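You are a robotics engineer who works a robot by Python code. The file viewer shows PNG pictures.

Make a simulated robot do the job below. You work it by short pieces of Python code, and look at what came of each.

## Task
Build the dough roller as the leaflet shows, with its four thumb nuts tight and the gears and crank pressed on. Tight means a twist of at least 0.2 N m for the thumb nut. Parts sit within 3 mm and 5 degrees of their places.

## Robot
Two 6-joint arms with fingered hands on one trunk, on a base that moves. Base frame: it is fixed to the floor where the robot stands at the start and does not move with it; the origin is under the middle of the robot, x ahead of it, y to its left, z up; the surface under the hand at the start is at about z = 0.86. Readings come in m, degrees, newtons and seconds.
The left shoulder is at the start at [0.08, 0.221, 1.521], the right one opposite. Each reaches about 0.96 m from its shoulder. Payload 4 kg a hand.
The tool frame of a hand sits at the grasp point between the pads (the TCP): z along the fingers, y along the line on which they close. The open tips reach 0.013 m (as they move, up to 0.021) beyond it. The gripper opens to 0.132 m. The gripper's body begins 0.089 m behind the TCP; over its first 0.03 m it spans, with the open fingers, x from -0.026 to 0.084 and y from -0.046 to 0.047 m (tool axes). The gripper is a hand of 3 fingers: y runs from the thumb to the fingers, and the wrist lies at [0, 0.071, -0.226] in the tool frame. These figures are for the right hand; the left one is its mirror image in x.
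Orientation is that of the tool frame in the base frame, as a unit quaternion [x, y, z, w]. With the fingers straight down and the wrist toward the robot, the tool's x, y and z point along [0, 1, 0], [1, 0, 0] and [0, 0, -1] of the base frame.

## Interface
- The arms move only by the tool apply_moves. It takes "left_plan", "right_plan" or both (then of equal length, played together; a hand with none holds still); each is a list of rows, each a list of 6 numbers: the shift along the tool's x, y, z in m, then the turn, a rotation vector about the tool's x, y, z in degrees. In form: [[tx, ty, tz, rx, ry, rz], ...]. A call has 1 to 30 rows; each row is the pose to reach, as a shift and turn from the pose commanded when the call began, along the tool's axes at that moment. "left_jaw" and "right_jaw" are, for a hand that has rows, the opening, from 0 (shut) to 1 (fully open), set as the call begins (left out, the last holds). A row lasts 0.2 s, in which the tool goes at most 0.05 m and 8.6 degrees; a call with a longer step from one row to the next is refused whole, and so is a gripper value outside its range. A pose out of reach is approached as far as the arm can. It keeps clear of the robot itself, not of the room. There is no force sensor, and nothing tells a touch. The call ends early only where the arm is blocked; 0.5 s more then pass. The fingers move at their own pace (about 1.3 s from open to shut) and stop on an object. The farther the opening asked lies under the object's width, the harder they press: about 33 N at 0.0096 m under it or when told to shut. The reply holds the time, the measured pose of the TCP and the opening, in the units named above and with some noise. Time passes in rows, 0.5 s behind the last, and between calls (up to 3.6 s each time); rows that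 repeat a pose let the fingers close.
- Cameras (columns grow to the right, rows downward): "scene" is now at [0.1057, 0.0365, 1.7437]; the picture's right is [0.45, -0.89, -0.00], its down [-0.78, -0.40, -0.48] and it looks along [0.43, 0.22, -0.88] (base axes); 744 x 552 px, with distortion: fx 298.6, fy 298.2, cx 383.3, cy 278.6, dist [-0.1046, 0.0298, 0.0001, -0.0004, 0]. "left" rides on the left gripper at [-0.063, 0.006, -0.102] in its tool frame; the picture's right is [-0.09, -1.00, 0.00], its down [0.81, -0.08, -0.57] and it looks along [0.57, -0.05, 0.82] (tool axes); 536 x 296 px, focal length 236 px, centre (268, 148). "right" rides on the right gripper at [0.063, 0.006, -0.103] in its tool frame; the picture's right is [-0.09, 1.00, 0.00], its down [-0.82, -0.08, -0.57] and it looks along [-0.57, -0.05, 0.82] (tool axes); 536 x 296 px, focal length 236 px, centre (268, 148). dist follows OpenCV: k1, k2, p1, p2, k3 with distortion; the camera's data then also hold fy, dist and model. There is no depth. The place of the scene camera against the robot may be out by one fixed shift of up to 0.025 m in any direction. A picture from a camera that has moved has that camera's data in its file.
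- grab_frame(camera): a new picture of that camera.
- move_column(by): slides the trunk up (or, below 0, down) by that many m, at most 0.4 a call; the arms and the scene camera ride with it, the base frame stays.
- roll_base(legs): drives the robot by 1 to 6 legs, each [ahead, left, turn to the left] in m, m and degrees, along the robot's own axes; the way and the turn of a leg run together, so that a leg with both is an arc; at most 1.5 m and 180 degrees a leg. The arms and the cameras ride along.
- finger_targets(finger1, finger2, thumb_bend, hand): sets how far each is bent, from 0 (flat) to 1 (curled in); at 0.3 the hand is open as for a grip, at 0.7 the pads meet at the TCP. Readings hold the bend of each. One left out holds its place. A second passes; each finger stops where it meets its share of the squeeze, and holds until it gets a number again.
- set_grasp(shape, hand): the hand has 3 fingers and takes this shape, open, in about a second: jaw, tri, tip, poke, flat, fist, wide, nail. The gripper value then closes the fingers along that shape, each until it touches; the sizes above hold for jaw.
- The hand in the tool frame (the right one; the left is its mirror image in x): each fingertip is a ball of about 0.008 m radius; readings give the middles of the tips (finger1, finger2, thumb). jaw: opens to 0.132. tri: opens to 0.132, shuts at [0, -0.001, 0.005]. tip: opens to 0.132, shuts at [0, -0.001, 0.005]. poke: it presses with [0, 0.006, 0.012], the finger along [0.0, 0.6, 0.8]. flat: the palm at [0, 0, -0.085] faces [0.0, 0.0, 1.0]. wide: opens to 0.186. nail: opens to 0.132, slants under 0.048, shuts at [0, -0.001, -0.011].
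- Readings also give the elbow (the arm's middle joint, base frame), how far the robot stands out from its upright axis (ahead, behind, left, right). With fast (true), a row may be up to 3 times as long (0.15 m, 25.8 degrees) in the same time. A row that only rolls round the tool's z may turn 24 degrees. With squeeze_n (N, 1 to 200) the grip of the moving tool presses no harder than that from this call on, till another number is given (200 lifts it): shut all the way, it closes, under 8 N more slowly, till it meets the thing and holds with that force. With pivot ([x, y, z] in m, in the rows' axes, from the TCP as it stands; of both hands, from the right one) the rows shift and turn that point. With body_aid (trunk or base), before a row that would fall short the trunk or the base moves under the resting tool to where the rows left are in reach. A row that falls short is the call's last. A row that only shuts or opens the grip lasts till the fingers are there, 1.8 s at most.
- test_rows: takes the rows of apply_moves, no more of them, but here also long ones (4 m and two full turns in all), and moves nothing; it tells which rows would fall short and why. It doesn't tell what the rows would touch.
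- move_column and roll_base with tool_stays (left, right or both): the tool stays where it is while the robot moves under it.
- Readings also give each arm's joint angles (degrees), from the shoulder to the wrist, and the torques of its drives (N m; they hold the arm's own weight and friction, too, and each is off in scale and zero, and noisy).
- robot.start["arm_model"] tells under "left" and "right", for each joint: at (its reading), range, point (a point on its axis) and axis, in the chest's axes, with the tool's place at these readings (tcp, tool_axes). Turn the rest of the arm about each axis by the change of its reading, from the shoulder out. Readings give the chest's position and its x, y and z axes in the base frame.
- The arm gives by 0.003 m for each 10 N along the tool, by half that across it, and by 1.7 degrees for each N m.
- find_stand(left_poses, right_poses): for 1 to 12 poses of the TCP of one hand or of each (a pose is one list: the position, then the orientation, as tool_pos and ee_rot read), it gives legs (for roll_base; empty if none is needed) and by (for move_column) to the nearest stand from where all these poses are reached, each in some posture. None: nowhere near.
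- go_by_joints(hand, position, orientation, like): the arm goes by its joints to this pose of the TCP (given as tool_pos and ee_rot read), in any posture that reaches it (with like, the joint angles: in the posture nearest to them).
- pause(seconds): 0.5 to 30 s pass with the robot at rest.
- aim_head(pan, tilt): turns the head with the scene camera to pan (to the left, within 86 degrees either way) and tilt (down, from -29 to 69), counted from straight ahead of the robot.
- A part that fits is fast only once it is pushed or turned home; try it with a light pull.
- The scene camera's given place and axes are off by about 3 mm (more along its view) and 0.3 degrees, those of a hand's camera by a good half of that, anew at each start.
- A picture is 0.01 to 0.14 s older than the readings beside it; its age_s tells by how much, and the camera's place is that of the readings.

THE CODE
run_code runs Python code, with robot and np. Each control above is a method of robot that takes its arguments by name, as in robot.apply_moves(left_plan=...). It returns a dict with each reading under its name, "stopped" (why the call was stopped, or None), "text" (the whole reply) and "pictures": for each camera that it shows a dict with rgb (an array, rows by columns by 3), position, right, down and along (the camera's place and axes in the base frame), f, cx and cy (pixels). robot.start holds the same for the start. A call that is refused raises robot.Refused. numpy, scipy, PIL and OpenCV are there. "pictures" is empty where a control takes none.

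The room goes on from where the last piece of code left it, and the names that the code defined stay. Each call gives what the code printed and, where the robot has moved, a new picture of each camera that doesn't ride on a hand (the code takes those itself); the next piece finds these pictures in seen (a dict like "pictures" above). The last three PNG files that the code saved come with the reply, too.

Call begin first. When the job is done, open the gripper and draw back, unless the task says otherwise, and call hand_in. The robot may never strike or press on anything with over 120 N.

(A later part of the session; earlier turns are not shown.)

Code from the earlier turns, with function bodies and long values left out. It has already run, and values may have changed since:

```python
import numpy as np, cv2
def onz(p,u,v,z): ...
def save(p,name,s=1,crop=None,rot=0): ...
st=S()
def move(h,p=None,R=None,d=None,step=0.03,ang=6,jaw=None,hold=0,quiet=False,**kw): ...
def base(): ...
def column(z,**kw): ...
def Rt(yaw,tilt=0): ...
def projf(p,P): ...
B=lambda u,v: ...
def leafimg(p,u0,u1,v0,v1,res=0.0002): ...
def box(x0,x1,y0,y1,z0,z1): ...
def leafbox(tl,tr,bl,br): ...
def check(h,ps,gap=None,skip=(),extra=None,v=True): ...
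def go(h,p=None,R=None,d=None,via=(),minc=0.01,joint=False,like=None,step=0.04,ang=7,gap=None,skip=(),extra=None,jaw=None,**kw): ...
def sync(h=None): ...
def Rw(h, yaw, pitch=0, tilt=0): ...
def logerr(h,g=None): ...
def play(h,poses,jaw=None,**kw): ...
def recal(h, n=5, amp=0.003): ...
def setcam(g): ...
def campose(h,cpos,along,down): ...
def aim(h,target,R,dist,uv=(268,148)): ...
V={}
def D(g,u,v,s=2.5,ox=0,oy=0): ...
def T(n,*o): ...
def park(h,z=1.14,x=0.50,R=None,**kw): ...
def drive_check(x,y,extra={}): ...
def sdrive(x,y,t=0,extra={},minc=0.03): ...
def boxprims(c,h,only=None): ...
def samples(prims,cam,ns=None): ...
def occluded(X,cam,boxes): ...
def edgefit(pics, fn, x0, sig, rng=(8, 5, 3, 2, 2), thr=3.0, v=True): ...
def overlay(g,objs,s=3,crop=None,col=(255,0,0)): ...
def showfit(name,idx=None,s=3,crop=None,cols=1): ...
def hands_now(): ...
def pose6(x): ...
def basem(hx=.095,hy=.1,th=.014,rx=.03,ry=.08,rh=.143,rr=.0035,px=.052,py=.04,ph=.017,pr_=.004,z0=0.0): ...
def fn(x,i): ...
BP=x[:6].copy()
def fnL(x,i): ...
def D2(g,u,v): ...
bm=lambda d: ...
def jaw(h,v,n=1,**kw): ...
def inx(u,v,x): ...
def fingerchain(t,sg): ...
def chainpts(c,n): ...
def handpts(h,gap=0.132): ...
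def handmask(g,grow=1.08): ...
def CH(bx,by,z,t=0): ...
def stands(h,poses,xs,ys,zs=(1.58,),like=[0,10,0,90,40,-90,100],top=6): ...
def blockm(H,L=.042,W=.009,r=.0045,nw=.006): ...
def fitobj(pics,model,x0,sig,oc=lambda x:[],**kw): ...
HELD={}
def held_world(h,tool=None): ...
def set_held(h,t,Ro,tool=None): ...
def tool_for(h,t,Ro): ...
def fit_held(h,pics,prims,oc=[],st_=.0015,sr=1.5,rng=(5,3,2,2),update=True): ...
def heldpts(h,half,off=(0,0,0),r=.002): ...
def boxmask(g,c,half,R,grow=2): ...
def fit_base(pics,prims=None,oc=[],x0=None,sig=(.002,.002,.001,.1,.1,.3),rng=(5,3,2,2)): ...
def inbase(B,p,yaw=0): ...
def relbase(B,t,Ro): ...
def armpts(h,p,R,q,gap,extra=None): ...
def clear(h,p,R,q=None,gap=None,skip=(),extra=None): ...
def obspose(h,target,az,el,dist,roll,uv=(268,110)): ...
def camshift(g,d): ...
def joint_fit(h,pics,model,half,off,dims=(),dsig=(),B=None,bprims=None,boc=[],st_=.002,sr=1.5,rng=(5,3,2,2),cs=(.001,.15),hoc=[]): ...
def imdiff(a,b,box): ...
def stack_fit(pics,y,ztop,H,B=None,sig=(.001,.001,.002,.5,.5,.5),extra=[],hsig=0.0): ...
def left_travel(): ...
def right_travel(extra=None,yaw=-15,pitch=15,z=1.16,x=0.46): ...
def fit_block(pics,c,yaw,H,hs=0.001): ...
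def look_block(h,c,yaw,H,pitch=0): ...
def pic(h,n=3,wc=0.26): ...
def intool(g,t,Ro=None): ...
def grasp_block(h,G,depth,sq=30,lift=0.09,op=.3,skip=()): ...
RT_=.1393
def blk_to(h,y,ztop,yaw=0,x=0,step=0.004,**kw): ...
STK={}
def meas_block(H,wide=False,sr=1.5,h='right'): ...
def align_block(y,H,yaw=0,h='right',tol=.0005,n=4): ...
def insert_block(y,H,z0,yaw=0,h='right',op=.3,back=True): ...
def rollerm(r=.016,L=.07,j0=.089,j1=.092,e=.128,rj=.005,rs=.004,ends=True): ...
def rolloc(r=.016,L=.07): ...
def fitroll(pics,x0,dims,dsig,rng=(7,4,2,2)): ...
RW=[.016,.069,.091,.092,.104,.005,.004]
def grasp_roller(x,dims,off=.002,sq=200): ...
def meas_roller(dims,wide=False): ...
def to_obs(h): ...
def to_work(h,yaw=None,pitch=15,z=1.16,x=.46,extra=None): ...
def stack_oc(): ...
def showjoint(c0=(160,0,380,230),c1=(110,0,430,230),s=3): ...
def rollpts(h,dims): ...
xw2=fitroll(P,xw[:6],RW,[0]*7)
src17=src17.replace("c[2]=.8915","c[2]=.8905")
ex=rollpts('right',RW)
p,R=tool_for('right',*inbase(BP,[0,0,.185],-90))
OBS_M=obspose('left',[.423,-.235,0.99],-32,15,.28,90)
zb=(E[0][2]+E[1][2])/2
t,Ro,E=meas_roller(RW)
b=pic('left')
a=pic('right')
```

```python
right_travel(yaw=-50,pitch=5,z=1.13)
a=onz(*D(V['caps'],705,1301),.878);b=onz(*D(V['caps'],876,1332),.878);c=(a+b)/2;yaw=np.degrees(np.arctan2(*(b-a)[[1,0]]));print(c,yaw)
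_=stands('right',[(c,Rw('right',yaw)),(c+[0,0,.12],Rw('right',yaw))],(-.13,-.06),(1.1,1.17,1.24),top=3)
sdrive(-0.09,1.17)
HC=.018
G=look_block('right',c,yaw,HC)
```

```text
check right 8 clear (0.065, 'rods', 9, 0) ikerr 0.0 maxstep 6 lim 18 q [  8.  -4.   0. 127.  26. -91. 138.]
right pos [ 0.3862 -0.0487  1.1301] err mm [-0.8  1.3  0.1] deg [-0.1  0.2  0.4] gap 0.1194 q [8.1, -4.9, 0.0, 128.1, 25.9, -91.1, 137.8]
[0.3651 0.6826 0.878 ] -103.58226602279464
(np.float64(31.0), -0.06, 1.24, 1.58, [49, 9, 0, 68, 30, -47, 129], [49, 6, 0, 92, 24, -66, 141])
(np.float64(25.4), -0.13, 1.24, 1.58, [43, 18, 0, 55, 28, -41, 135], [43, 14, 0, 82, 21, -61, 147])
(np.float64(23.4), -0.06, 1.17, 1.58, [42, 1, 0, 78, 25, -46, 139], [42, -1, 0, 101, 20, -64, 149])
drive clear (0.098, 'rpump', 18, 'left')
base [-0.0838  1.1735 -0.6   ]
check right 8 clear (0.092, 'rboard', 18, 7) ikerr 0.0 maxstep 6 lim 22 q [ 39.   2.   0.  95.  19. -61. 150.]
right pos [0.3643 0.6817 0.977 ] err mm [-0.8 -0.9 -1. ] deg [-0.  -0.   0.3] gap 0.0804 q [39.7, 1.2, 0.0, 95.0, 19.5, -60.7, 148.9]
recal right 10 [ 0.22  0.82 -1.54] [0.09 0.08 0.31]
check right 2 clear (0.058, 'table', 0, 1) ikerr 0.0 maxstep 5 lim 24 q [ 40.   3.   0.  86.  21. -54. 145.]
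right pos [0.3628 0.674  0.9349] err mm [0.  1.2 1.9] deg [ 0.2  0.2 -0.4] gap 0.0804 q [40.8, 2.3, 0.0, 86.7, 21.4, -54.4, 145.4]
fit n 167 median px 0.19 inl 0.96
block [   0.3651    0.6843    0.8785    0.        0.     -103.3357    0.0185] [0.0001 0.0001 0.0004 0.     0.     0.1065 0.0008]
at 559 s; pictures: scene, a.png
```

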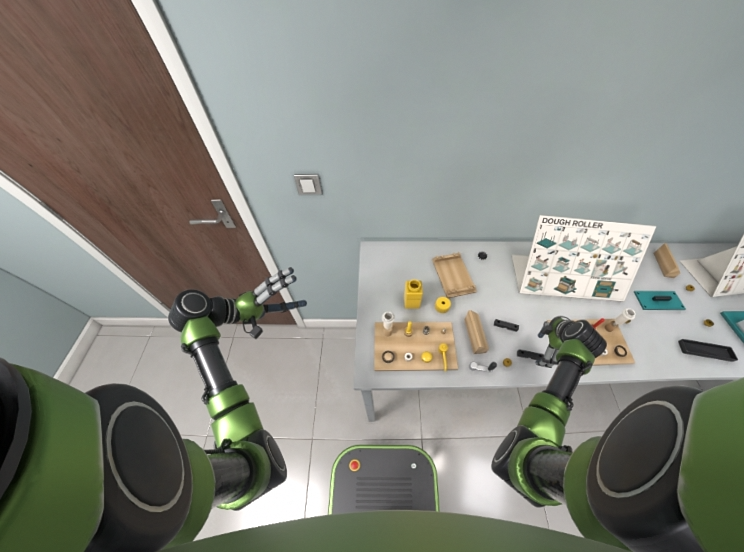

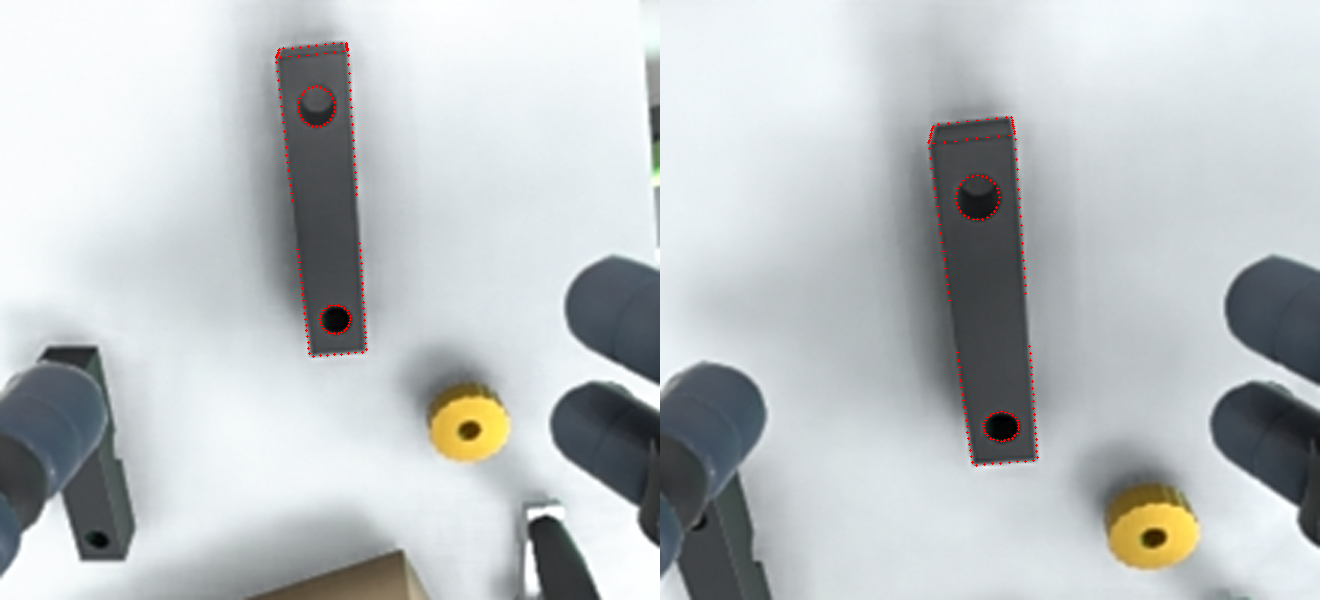

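```python
src20=r'''
def grasp_block(h,G,depth,sq=30,lift=0.09,op=.3,skip=(),off=0.0):
    R=Rw(h,G[5],0);m=1 if h=='right' else -1;c=np.array(G[:3])+R.apply([m*off,0,0])
    go(h,c+[0,0,0.03],R,jaw=op,gap=op*.132,skip=skip)
    go(h,c+[0,0,-depth+.003],R,step=0.01,gap=op*.132,minc=-0.004,skip=skip);a=pic(h)
    x=fit_block([a],G[:3],G[5],G[6],0);d=intool(a,x[:3])-[-m*off,0,-depth];print('offset in tool mm',(d*1e3).round(2))
    assert np.linalg.norm(d)<.006
    d[2]=np.clip(d[2],.0015,.004)
    move(h,d=R.apply(d),hold=1)
    jaw(h,0,squeeze_n=sq);print('gap',st.r[h+'_finger_gap'],st.r[h+'_fingertips'])
    HELD[h]=(np.array([-m*off,0,-depth]),R.inv()*pose6(G)[0])
    move(h,d=[0,0,0.02],step=0.007,quiet=True);move(h,d=[0,0,lift-.02],step=0.02);c=pic(h)
    fit_held(h,[c],blockm(G[6],r=.0048),sr=2,rng=(7,5,3,2,2));print(HELD[h][0],HELD[h][1].as_euler('xyz',degrees=True),st.r[h+'_finger_gap'])
    showfit('b.png',None,4,(190,60,350,270))
'''
open('h20.py','w').write(src20);exec(src20)
G[2]=.8787;G[6]=HC
grasp_block('right',G,.0025,sq=20,off=.025)
```

```text
check right 1 clear (0.034, 'table', 0, 0) ikerr 0.0 maxstep 7 lim 31 q [ 42.   4.   0.  80.  24. -51. 141.]
right pos [0.3609 0.6596 0.9099] err mm [ 1.6 -0.3  1.2] deg [ 0.2  0.1 -0.7] gap 0.0503 q [42.4, 4.1, 0.0, 80.4, 23.9, -50.9, 141.3]
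check right 3 clear (0.004, 'table', 0, 2) ikerr 0.0 maxstep 3 lim 32 q [ 42.   6.   0.  73.  26. -46. 138.]
right pos [0.3599 0.6592 0.8803] err mm [ 0.5 -0.7  1.1] deg [ 0.1  0.2 -0.7] gap 0.0402 q [42.5, 5.3, 0.0, 73.9, 25.9, -46.1, 138.2]
fit n 84 median px 0.25 inl 0.90
block [   0.3656    0.6845    0.8784    0.        0.     -103.3691    0.018 ] [0.0001 0.0002 0.0003 0.     0.     0.1179 0.    ]
offset in tool mm [-0.99  0.5   3.66]
right pos [0.3595 0.6615 0.8763] err mm [0.4 0.4 0.8] deg [ 0.  -0.  -0.1] gap 0.0402 q [42.4, 5.3, 0.0, 73.4, 26.3, -45.7, 137.5]
gap 0.017 [[0.0126, 0.0129, 0.0046], [-0.0124, 0.0124, 0.0049], [0.0001, -0.0159, 0.0017]]
right pos [0.3592 0.6614 0.9655] err mm [ 0.1  0.3 -0. ] deg [ 0.  -0.  -0.1] gap 0.016 q [42.5, 2.7, 0.0, 91.7, 21.5, -60.1, 145.3]
fit n 69 median px 0.18 inl 0.86
held change mm [ 0.95 -0.26 -0.1 ] deg [ 1.98 -0.47  0.71] sd [0.43 0.08 0.57 0.94 0.41 0.13]
[-0.024  -0.0003 -0.0026] [-178.0266    0.4859   -0.7055] 0.016
at 566 s; pictures: scene, b.png
```

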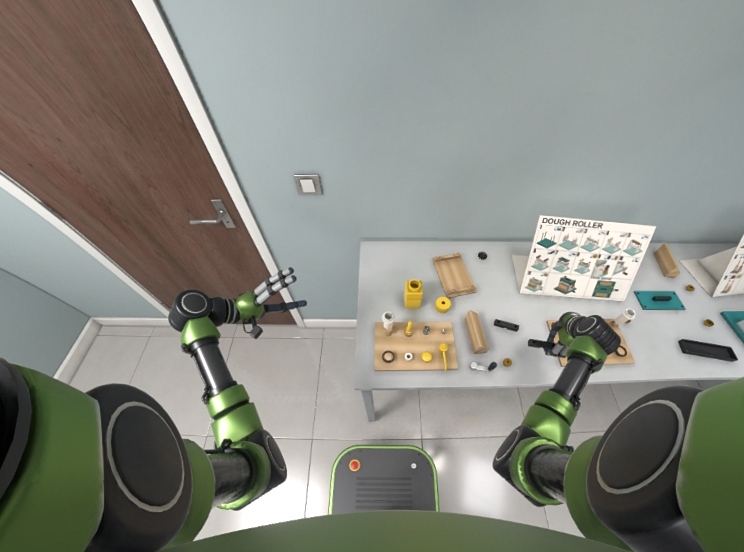

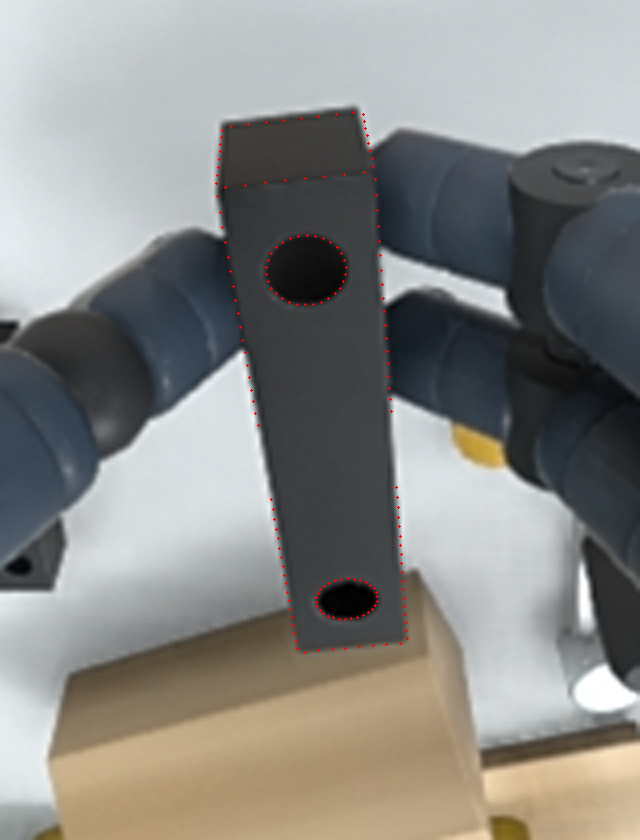

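```python
ex=heldpts('right',[.042,.009,HC/2],[0,0,-HC/2])
right_travel(ex,yaw=-30,pitch=5,z=1.13)
sdrive(-0.15,-0.15,extra={'right':ex})
c=pic('right');fit_held('right',[c],blockm(HC,r=.0048),sr=[3,1,1],rng=(7,5,3,2,2));print(st.r['right_finger_gap'])
p,R=tool_for('right',*inbase(BP,[0,-.08,RT_+.025+HC]))
go('right',p+[0,0,.025],R,extra=ex);go('right',p,R,extra=ex,minc=0.005)
OBS_R=obspose('left',[.423,-.321,1.02],-33,12,.24,90)
go('left',*OBS_R,via=[(OBS_R[0]+[-.04,.04,.05],OBS_R[1])],jaw=1,gap=.132)
align_block(-.08,HC)
```

```text
check right 15 clear (0.08, 'rboard', 51, 0) ikerr 0.0 maxstep 5 lim 14 q [  11.   -1.    0.  124.   37. -101.  121.]
right pos [0.3755 0.9346 1.1317] err mm [-0.7  1.1  1.7] deg [-0.2 -0.1 -0.2] gap 0.0159 q [11.2, -2.1, 0.0, 125.3, 36.8, -101.2, 121.1]
drive clear (0.099, 'ypump', 18, 'left')
base [-0.1418 -0.153  -0.4   ]
fit n 67 median px 0.16 inl 0.88
held change mm [ 0.01 -0.49 -0.27] deg [-0.72  0.19 -0.08] sd [0.43 0.08 0.56 0.94 0.4  0.13]
0.0163
check right 5 clear (0.042, 'rods', 35, 4) ikerr 0.0 maxstep 9 lim 11 q [   1.   22.    0.   85.   40. -104.  100.]
right pos [ 0.4473 -0.3196  1.0796] err mm [-0.1  2.8  0.4] deg [ 0.1 -0.1  0.1] gap 0.0163 q [1.4, 21.0, 0.0, 86.6, 40.3, -104.4, 100.3]
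check right 1 clear (0.017, 'rods', 35, 0) ikerr 0.0 maxstep 5 lim 14 q [   1.   21.    0.   81.   40. -101.   97.]
right pos [ 0.4461 -0.3209  1.0564] err mm [-1.3  1.5  2.2] deg [ 0.1 -0.1  0.1] gap 0.0162 q [1.4, 20.1, 0.0, 83.7, 39.7, -101.6, 97.9]
check left 10 clear (0.032, 'rods', 18, 9) ikerr 0.0 maxstep 8 lim 15 q [-17.  -5.   0.  93.  35. -66. -59.]
left pos [ 0.3438 -0.2307  1.0432] err mm [-0.2  1.5 -0.9] deg [-0.  -0.1 -0.2] gap 0.1319 q [-17.2, -5.3, 0.0, 93.6, 34.5, -65.6, -58.6]
fit n 382 median px 0.26 inl 0.80
change [ 0.35  0.41  0.04 -1.12  0.13 -0.2 ] sd [0.3  0.18 0.21 0.69 0.23 0.15] dims []
cams [[0.18, -0.18, 0.02, -0.0, 0.04, 0.03], [-0.34, -0.66, 0.22, 0.1, -0.08, -0.03]]
in base mm [ -1.33 -79.04 182.66] euler [-1.09 -0.09 -0.03]
bottom holes [array([ 28.7 , -79.4 , 164.71]), array([-31.3 , -79.37, 164.62])]
err 1.45
fit n 370 median px 0.27 inl 0.76
change [ 1.4  -0.82  1.27 -0.01  0.19 -0.2 ] sd [0.29 0.21 0.23 0.53 0.23 0.15] dims []
cams [[-0.43, -0.36, 1.1, -0.02, 0.07, 0.03], [-0.85, -1.13, -0.83, 0.09, -0.05, -0.07]]
in base mm [  0.59 -80.69 163.07] euler [-0.09 -0.01 -0.07]
bottom holes [array([ 30.59, -80.76, 145.07]), array([-29.41, -80.69, 145.06])]
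err 0.96
fit n 364 median px 0.29 inl 0.74
change [ 1.52  0.17 -0.89  0.05  0.67 -0.15] sd [0.31 0.21 0.25 0.52 0.25 0.14] dims []
cams [[0.5, -0.06, 0.23, -0.03, 0.01, 0.02], [-0.81, -1.09, -0.54, 0.12, -0.09, -0.09]]
in base mm [  0.32 -79.9  161.72] euler [-0.17  0.53 -0.05]
bottom holes [array([ 30.15, -79.98, 143.44]), array([-29.84, -79.92, 143.99])]
err 0.17
at 585 s; pictures: scene, a.png
```

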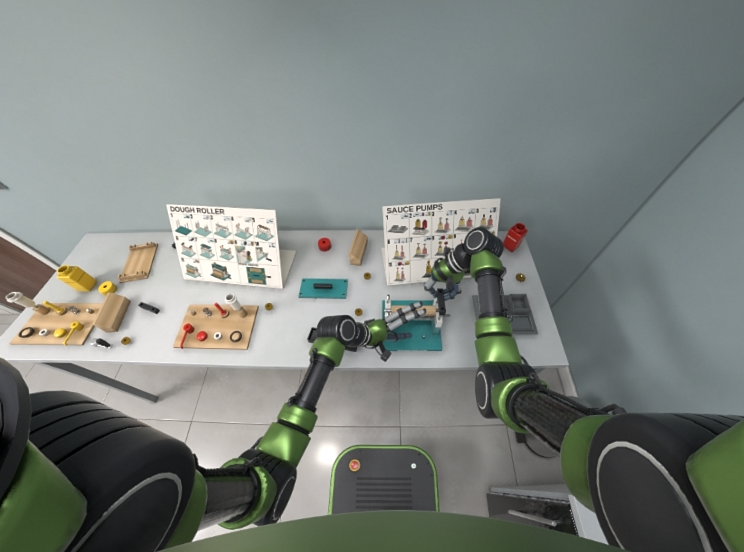

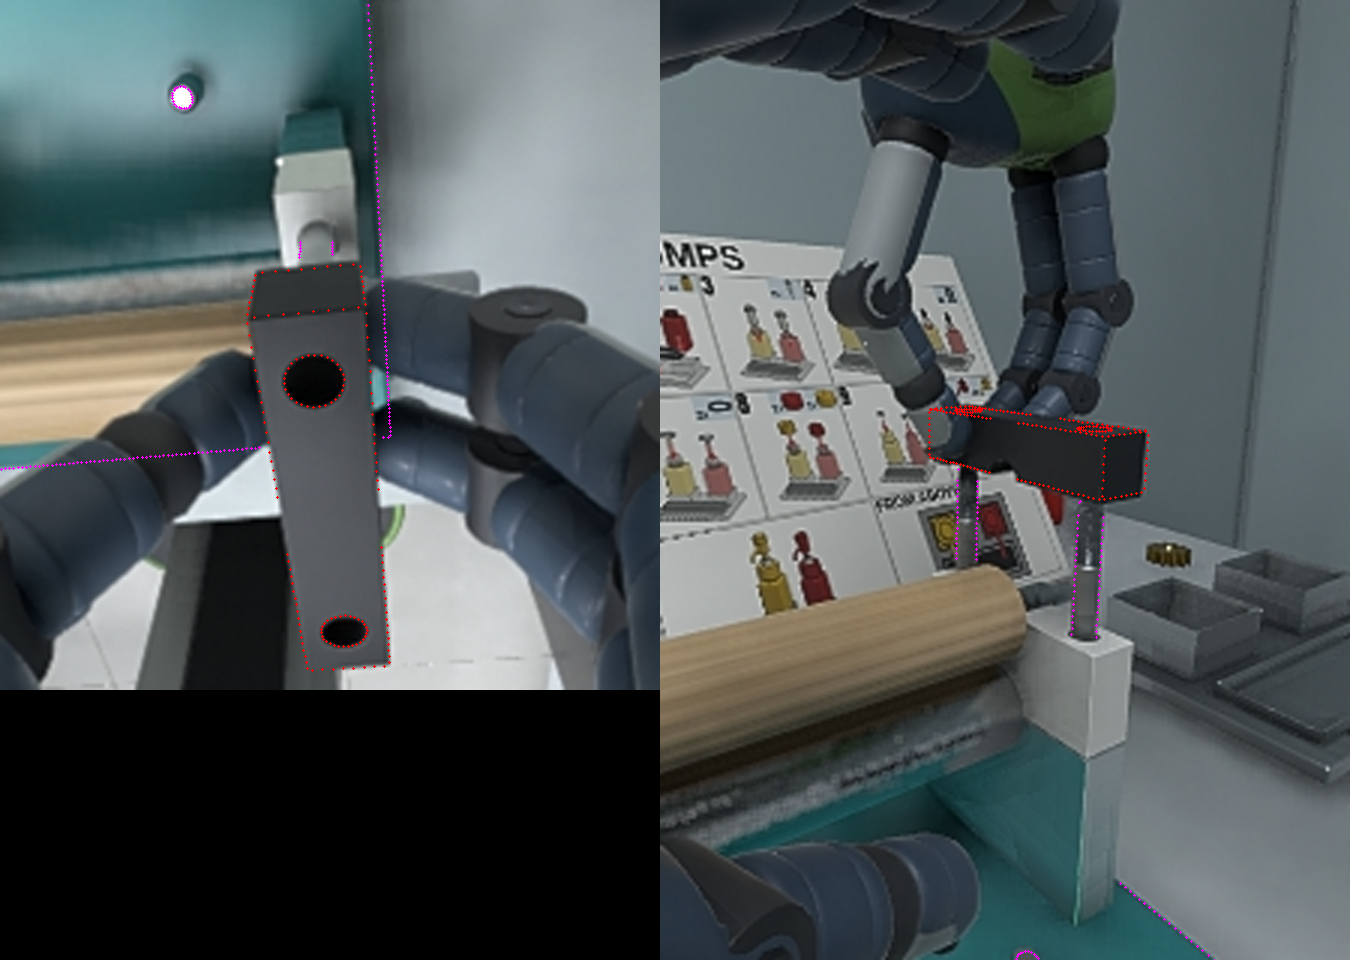

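```python
insert_block(-.08,HC,.0965,op=.24);STK[-.08]=.1135
b=pic('left');save(b,'b.png',2.5,(100,0,536,296),rot=-1)
```

```text
right pos [ 0.4469 -0.322   1.0193] err mm [-1.2  0.5  0.4] deg [-0.2 -0.1 -0. ] gap 0.0158 q [1.9, 20.0, 0.0, 77.7, 40.1, -97.3, 93.7]
fit n 333 median px 0.28 inl 0.75
change [ 1.31 -0.02  0.41 -0.07  0.12 -0.18] sd [0.29 0.23 0.24 0.62 0.26 0.16] dims []
cams [[0.21, -0.13, 0.6, 0.0, 0.0, 0.05], [-0.61, -1.08, -0.66, 0.1, -0.07, -0.08]]
in base mm [  0.8  -80.04 147.97] euler [-0.45  0.47 -0.21]
bottom holes [array([ 30.65, -80.29, 129.72]), array([-29.35, -80.07, 130.21])]
torque change [ 0.63 -0.99  0.13 -0.06  0.   -0.02 -0.02]
right pos [ 0.4458 -0.3225  0.9897] err mm [-2.3  0.   0.2] deg [-0.2 -0.1 -0. ] gap 0.0167 q [1.9, 20.1, 0.0, 72.7, 39.8, -93.4, 90.5]
[-0.27, 21.51, -2.36, 7.19, 0.39, 0.2, -0.18]
right pos [ 0.445  -0.3225  0.9876] err mm [-3.1  0.   1.9] deg [-0.2 -0.1 -0. ] gap 0.0167 q [1.9, 20.2, 0.0, 72.1, 39.8, -93.0, 90.2]
[-0.22, 19.9, -2.25, 6.91, 0.27, 0.24, -0.19]
right pos [ 0.4469 -0.322   1.0597] err mm [-1.2  0.5 -0.3] deg [-0.2 -0.1 -0. ] gap 0.0319 q [1.8, 20.5, 0.0, 83.8, 40.8, -102.1, 98.1]
at 593 s; pictures: scene, b.png
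```

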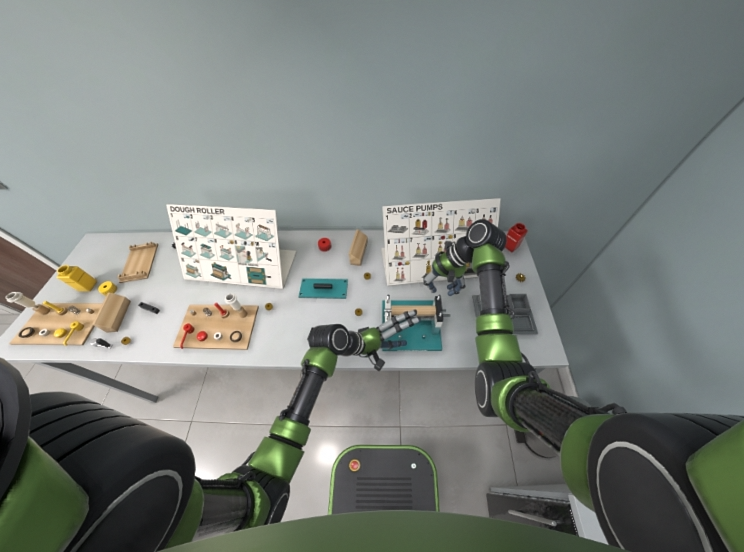

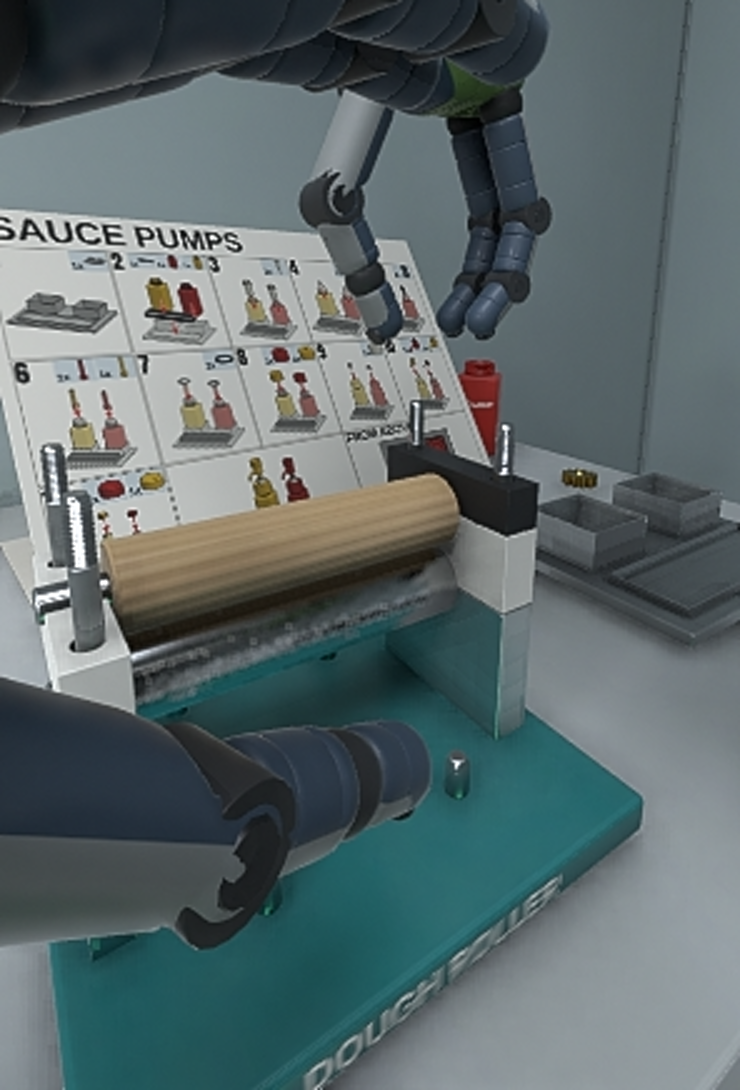

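```python
left_travel();to_work('left',yaw=30,pitch=5,z=1.13);to_obs('right')
sdrive(-0.05,0.33)
G=look_block('left',[.4781,.7419,.8785],72,HC)
G[2]=.8787;G[6]=HC
grasp_block('left',G,.0025,sq=20,off=.025)
```

```text
check left 10 clear (0.064, 'rods', 18, 2) ikerr 0.0 maxstep 6 lim 13 q [  32.    0.    0.  106.   52. -102.  -86.]
left pos [0.3584 0.0699 1.1885] err mm [ 0.3  2.5 -1.5] deg [-0.1  0.3 -0.2] gap 0.1319 q [32.9, -0.1, 0.0, 106.2, 51.9, -103.1, -86.5]
check left 27 clear (0.175, 'rpump', 9, 18) ikerr 0.0 maxstep 8 lim 13 q [  12.   -2.    0.  124.   37. -101.  120.]
left pos [0.319  0.0889 1.1302] err mm [0.9 1.5 0.2] deg [ 0.1 -0.  -0.1] gap 0.1319 q [12.6, -1.9, 0.0, 124.8, 37.2, -101.4, 120.3]
check right 1 clear (0.066, 'rods', 18, 0) ikerr 0.0 maxstep 4 lim 9 q [   2.   23.    0.   87.   42. -106.  102.]
right pos [ 0.4463 -0.3223  1.1019] err mm [-1.8  0.2  1.9] deg [-0.2 -0.2 -0. ] gap 0.0319 q [1.8, 21.6, 0.0, 89.1, 41.9, -106.9, 102.4]
check right 27 clear (0.062, 'rods', 18, 1) ikerr 0.0 maxstep 8 lim 9 q [  32.    0.    0.  106.   52. -102.  -86.]
right pos [ 0.3556 -0.3715  1.1907] err mm [-2.5  1.2  0.7] deg [-0.4 -0.   0.3] gap 0.0319 q [32.1, -0.2, 0.0, 106.7, 51.6, -102.7, -86.4]
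drive clear (0.107, 'rpump', 18, 'left')
base [-0.0562  0.3287  0.2   ]
check left 6 clear (0.056, 'ramp1', 0, 5) ikerr 0.0 maxstep 8 lim 19 q [ 29.  10.   0.  84.  31. -68. 128.]
left pos [0.4786 0.7433 0.9786] err mm [0.5 1.4 0.1] deg [-0.2  0.2 -0.3] gap 0.0785 q [29.0, 9.3, 0.0, 85.5, 30.8, -68.6, 127.7]
recal left 10 [0.81 1.62 0.23] [-0.14  0.08 -0.37]
check left 2 clear (0.032, 'ramp1', 1, 1) ikerr 0.0 maxstep 6 lim 47 q [ 30.  12.   0.  74.  33. -61. 122.]
left pos [0.4807 0.7515 0.9332] err mm [-0.5  0.  -0.3] deg [-0.1  0.3  0. ] gap 0.0786 q [29.7, 11.0, 0.0, 75.9, 32.8, -61.9, 122.8]
fit n 168 median px 0.23 inl 0.88
block [ 0.4772  0.7412  0.8805  0.      0.     71.5259  0.0182] [0.0001 0.0002 0.0004 0.     0.     0.1079 0.0008]
check left 1 clear (0.019, 'ramp1', 3, 0) ikerr 0.0 maxstep 10 lim 55 q [ 31.  15.   0.  66.  35. -58. 117.]
left pos [0.4838 0.7661 0.9082] err mm [-1.4  1.1 -0.5] deg [-0.1  0.3  0.5] gap 0.0499 q [31.0, 13.6, 0.0, 68.1, 34.9, -58.4, 118.3]
check left 3 clear (0.004, 'table', 0, 2) ikerr 0.0 maxstep 4 lim 56 q [ 31.  16.   0.  59.  38. -53. 113.]
left pos [0.4845 0.7644 0.8793] err mm [-0.7 -0.6  0.1] deg [-0.1  0.3  0.5] gap 0.039 q [30.9, 15.3, 0.0, 60.6, 37.2, -53.6, 114.2]
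fit n 83 median px 0.20 inl 0.93
block [ 0.4772  0.7408  0.8803  0.      0.     71.54    0.018 ] [0.0001 0.0002 0.0003 0.     0.     0.1064 0.    ]
offset in tool mm [-0.22  0.06  1.47]
left pos [0.4847 0.766  0.8767] err mm [-0.5  0.9 -1. ] deg [-0.1  0.3  0.5] gap 0.039 q [30.9, 15.5, 0.0, 60.0, 37.4, -53.3, 113.9]
gap 0.0146 [[-0.0123, 0.0136, 0.0059], [0.0127, 0.0143, 0.0055], [-0.0001, -0.0152, 0.0032]]
left pos [0.4845 0.7645 0.9659] err mm [-0.6 -0.6 -1.8] deg [-0.   0.1  0.5] gap 0.0146 q [30.9, 11.9, 0.0, 80.1, 31.9, -67.0, 124.8]
fit n 71 median px 0.17 inl 0.90
held change mm [ 0.06 -0.02 -1.46] deg [-2.43 -0.38 -0.27] sd [0.41 0.08 0.53 1.05 0.39 0.13]
[ 0.0251 -0.     -0.004 ] [ 177.5707    0.3904 -179.7386] 0.0146
at 623 s; pictures: scene, a.png, b.png
```

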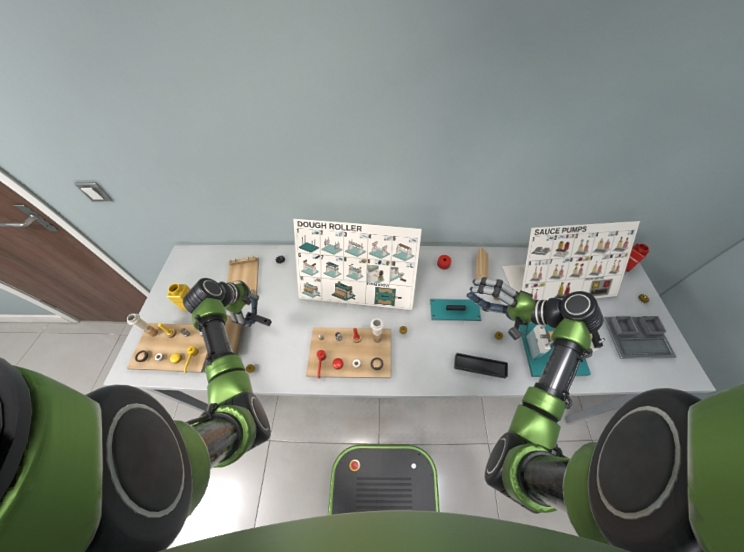

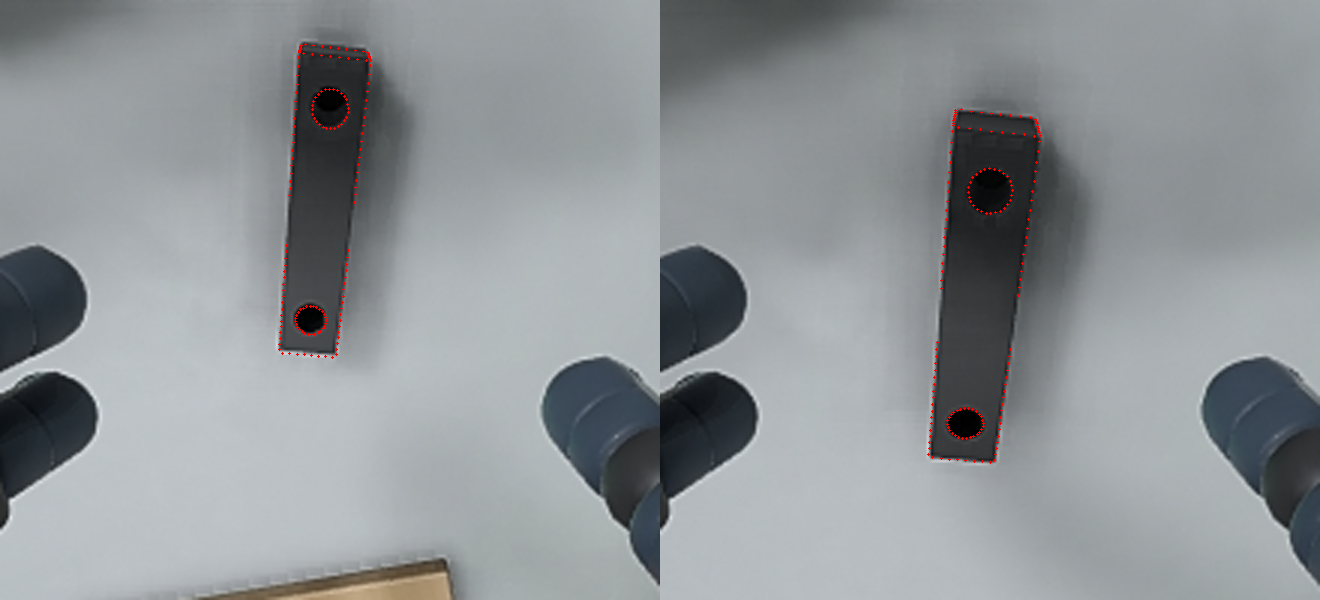

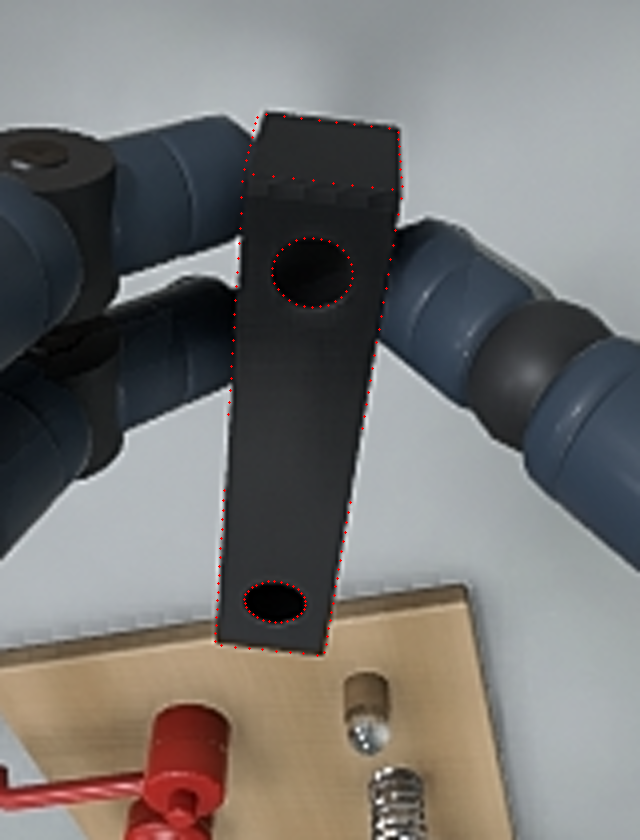

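```python
ex=heldpts('left',[.042,.009,HC/2],[0,0,-HC/2])
b=base();go('left',[b[0]+.47,b[1]+.24,1.13],Rw('left',30,5),via=[(st.cmd['left'][0]+[0,0,.1],st.cmd['left'][1])],extra=ex)
sdrive(-0.15,-0.26,extra={'left':ex})
c=pic('left');fit_held('left',[c],blockm(HC,r=.0048),sr=[3,1,1],rng=(7,5,3,2,2));print(st.r['left_finger_gap'])
p,R=tool_for('left',*inbase(BP,[0,.08,RT_+.025+HC]))
go('left',p+[0,0,.025],R,extra=ex);go('left',p,R,extra=ex,minc=0.005)
OBS_LR=obspose('right',[.423,-.161,1.02],33,12,.24,-90)
go('right',*OBS_LR,via=[(OBS_LR[0]+[-.04,-.04,.05],OBS_LR[1])],jaw=1,gap=.132)
align_block(.08,HC,h='left')
```

```text
check left 9 clear (0.061, 'ramp1', 51, 0) ikerr 0.0 maxstep 6 lim 14 q [  12.    0.    0.  122.   37. -101.  120.]
left pos [0.414  0.5682 1.1297] err mm [ 0.3 -0.6 -0.3] deg [ 0.3 -0.   0.2] gap 0.0145 q [11.3, -0.6, 0.0, 123.3, 36.6, -100.7, 120.9]
drive clear (0.109, 'rpump', 52, 'left')
base [-0.1494 -0.2586 -0.2   ]
fit n 69 median px 0.16 inl 0.97
held change mm [-0.61 -0.92 -0.88] deg [ 1.33 -0.27  0.07] sd [0.33 0.08 0.45 1.02 0.35 0.15]
0.0143
check left 5 clear (0.041, 'rods', 51, 4) ikerr 0.0 maxstep 10 lim 15 q [ -6.  23.   0.  82.  39. -98. 105.]
left pos [ 0.4482 -0.1583  1.0779] err mm [1.1 1.9 0.8] deg [-0.  -0.1  0.1] gap 0.0142 q [-5.9, 22.8, 0.0, 83.5, 39.2, -99.0, 105.7]
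check left 1 clear (0.016, 'rods', 51, 0) ikerr 0.0 maxstep 5 lim 19 q [ -6.  23.   0.  79.  39. -96. 103.]
left pos [ 0.4471 -0.1591  1.0525] err mm [-0.   1.1  0.4] deg [-0.  -0.1  0.1] gap 0.0142 q [-5.8, 22.3, 0.0, 80.1, 38.9, -96.0, 103.2]
check right 8 clear (0.032, 'rods', 18, 7) ikerr 0.0 maxstep 8 lim 15 q [ -6.  -5.   0.  94.  38. -72. -69.]
right pos [ 0.345  -0.2483  1.0424] err mm [ 0.7  0.3 -1.8] deg [0.1 0.1 0.2] gap 0.131 q [-5.8, -6.1, 0.0, 94.3, 37.9, -72.4, -69.1]
fit n 322 median px 0.21 inl 0.87
change [-0.43  0.63 -3.67 -0.06 -0.09 -0.16] sd [0.3  0.2  0.22 0.8  0.22 0.14] dims []
cams [[-0.01, 0.52, -2.8, 0.0, 0.02, -0.02], [-1.44, -0.86, -0.53, -0.03, 0.02, -0.01]]
in base mm [  0.49  82.14 179.52] euler [-0.15 -0.13  0.01]
bottom holes [array([ 30.53,  82.1 , 161.59]), array([-29.47,  82.09, 161.45])]
err 2.17
fit n 321 median px 0.25 inl 0.81
change [-1.76 -1.92  0.67  0.37  0.03 -0.27] sd [0.29 0.22 0.24 0.52 0.24 0.14] dims []
cams [[-1.04, -0.06, -1.62, 0.06, 0.05, -0.05], [-1.62, -0.7, -0.19, -0.03, -0.01, 0.05]]
in base mm [ -0.36  78.98 163.16] euler [ 0.14 -0.16 -0.06]
bottom holes [array([ 29.7 ,  79.  , 145.25]), array([-30.3 ,  79.06, 145.07])]
err 1.05
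fit n 321 median px 0.27 inl 0.79
change [-1.04 -0.05 -1.04  0.18  0.3  -0.24] sd [0.31 0.22 0.25 0.55 0.23 0.14] dims []
cams [[-0.44, 0.79, -1.84, 0.06, -0.04, -0.09], [-1.57, -0.66, -0.08, -0.02, -0.0, 0.05]]
in base mm [ -0.59  80.03 161.73] euler [ 0.12  0.44 -0.06]
bottom holes [array([ 29.27,  80.04, 143.5 ]), array([-30.73,  80.1 , 143.96])]
err 0.74
fit n 321 median px 0.27 inl 0.79
change [-1.3  -0.16  0.1   0.15  0.05 -0.19] sd [0.31 0.23 0.24 0.55 0.23 0.14] dims []
cams [[-1.16, 0.66, -1.38, 0.1, 0.03, -0.08], [-1.54, -0.7, -0.18, -0.01, -0.01, 0.06]]
in base mm [  0.06  80.18 162.61] euler [ 0.16  0.26 -0.11]
bottom holes [array([ 29.97,  80.17, 144.48]), array([-30.03,  80.29, 144.75])]
err 0.29
at 637 s; pictures: scene, a.png
```

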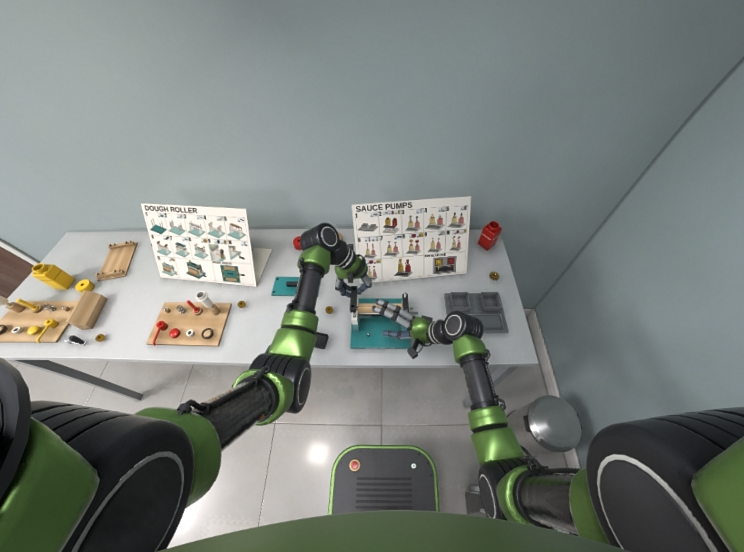

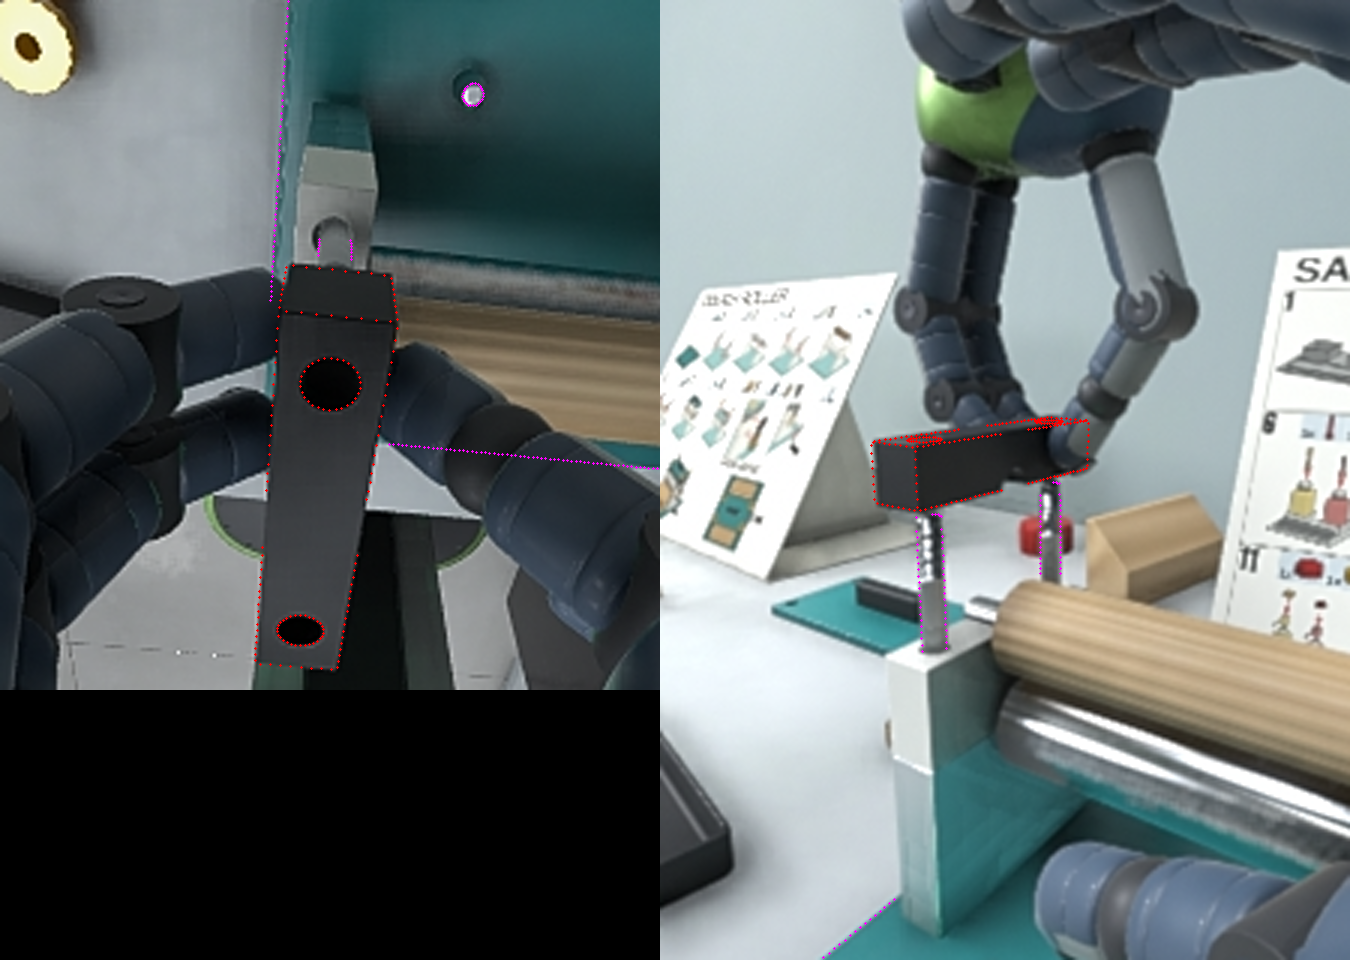

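```python
insert_block(.08,HC,.097,op=.24,h='left');STK[.08]=.1135
b=pic('right');save(b,'b.png',2.5,(0,0,436,296),rot=1)
go('right',d=[-.02,-.06,.04]);go('right',[.36,-.46,1.17],obspose('right',[0,0,0],30,0,.2,-90)[1])
go('left',[0.38,-0.03,1.13],Rw('left',10,15),via=[(st.cmd['left'][0]+[0,0,.04],st.cmd['left'][1])])
to_obs('left');to_work('right',yaw=-40,pitch=10,z=1.15)
sdrive(0.02,0.50)
go('right',[.576,.08,1.04],Rw('right',-90,30),via=[([.5,.13,1.13],Rw('right',-70,20))],jaw=.9,gap=.13);recal('right');P=[pic('right')]
go('right',[.576,.10,1.0],Rw('right',-90,5));P.append(pic('right'))
go('right',[.54,.09,0.99],Rw('right',-70,25));P.append(pic('right'))
save(np.vstack([p['rgb'] for p in P]),'a.png',1.7)
```

```text
left pos [ 0.4489 -0.1591  1.021 ] err mm [1.4 2.2 0.3] deg [-0.   0.2 -0. ] gap 0.0142 q [-6.1, 22.2, 0.0, 74.9, 38.7, -91.8, 100.1]
fit n 288 median px 0.23 inl 0.81
change [-0.5  -1.39 -0.61 -0.02 -0.36 -0.06] sd [0.3  0.25 0.24 0.62 0.27 0.15] dims []
cams [[-0.52, -0.3, -1.95, 0.07, 0.0, -0.05], [-1.44, -0.73, -0.4, -0.01, -0.01, 0.05]]
in base mm [  0.98  79.78 148.6 ] euler [ 0.17  0.15 -0.08]
bottom holes [array([ 30.93,  79.79, 130.52]), array([-29.07,  79.88, 130.68])]
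torque change [ 0.25  0.96 -0.07 -0.67 -0.01  0.09 -0.06]
left pos [ 0.4498 -0.1615  1.0015] err mm [ 2.3 -0.2 10.4] deg [-0.  -0.3  0. ] gap 0.0159 q [-6.0, 22.6, 0.0, 70.6, 38.8, -88.6, 97.3]
[-0.52, 8.02, 1.9, -0.07, -0.82, 0.67, -0.18]
left pos [ 0.45   -0.1626  0.989 ] err mm [ 2.5 -1.3  1.7] deg [-0.1 -0.2 -0. ] gap 0.0099 q [-6.1, 22.3, 0.0, 69.2, 38.9, -87.2, 96.3]
[1.39, 15.13, 1.83, 4.67, -0.95, -0.3, 0.28]
left pos [ 0.4481 -0.1605  1.0596] err mm [ 0.6  0.8 -0.4] deg [-0.1 -0.1 -0.1] gap 0.0316 q [-6.1, 22.3, 0.0, 81.2, 39.0, -96.6, 104.0]
check right 2 clear (0.066, 'rods', 18, 0) ikerr 0.0 maxstep 6 lim 29 q [  8. -13.   0. 107.  39. -86. -76.]
right pos [ 0.2984 -0.3239  1.0845] err mm [-1.3  0.7  0.3] deg [0.  0.  0.2] gap 0.131 q [7.9, -13.3, 0.0, 107.9, 39.4, -85.9, -75.8]
check right 5 clear (0.067, 'rods', 18, 0) ikerr 0.0 maxstep 5 lim 17 q [ 29.  -0.   0. 103.  51. -98. -87.]
right pos [ 0.3604 -0.4599  1.1714] err mm [0.4 0.1 1.4] deg [-0.   0.1 -0.1] gap 0.131 q [29.1, -1.0, 0.0, 104.1, 50.9, -98.0, -87.0]
check left 5 clear (0.066, 'rods', 18, 0) ikerr 0.0 maxstep 9 lim 13 q [  10.    5.    0.  115.   41. -102.  100.]
left pos [ 0.3795 -0.0292  1.1294] err mm [-0.5  0.8 -0.6] deg [-0.2 -0.1 -0.2] gap 0.0316 q [10.5, 4.9, 0.0, 115.7, 41.4, -101.9, 99.9]
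check left 23 clear (0.139, 'rods', 18, 0) ikerr 0.0 maxstep 8 lim 13 q [  32.    0.    0.  106.   52. -102.  -86.]
left pos [ 0.3512 -0.037   1.1911] err mm [0.6 1.6 1.1] deg [-0.1  0.   0.3] gap 0.0316 q [32.7, -0.3, 0.0, 106.3, 51.9, -102.5, -86.1]
check right 27 clear (0.141, 'rods', 18, 0) ikerr 0.0 maxstep 9 lim 17 q [  9.  -4.   0. 130.  29. -95. 128.]
right pos [ 0.309  -0.4983  1.1512] err mm [-1.6  0.3  1.2] deg [-0.2 -0.1  0. ] gap 0.131 q [8.7, -4.6, 0.0, 131.0, 28.7, -94.9, 128.3]
drive clear (0.117, 'rods', 18, 'right')
base [0.018 0.496 0.1  ]
check right 9 clear (0.106, 'leaf1', 28, 8) ikerr 0.0 maxstep 9 lim 11 q [ 11.   6.   0.  95. -18. -55. 161.]
right pos [0.5753 0.0816 1.0413] err mm [-0.7  1.6  1.3] deg [-0.  -0.   0.1] gap 0.119 q [11.7, 4.9, 0.0, 96.4, -17.1, -55.4, 160.8]
recal right 10 [-0.42  0.51 -0.18] [-0.02  0.04  0.18]
check right 4 clear (0.108, 'leaf1', 28, 0) ikerr 0.0 maxstep 7 lim 12 q [ 21.   9.   0.  89.  11. -59. 155.]
right pos [0.576  0.1005 1.001 ] err mm [-0.   0.5  1. ] deg [-0.   0.2  0.1] gap 0.119 q [21.1, 8.2, 0.0, 90.6, 11.3, -60.1, 154.9]
check right 5 clear (0.096, 'drip', 9, 4) ikerr 0.0 maxstep 6 lim 22 q [ 19.  -3.   0.  98.  12. -51. 128.]
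right pos [0.5401 0.0912 0.9914] err mm [0.1 1.2 1.4] deg [-0.1 -0.  -0.2] gap 0.119 q [19.5, -3.0, 0.0, 98.4, 11.6, -50.6, 127.8]
at 674 s; pictures: scene, b.png, a.png
```

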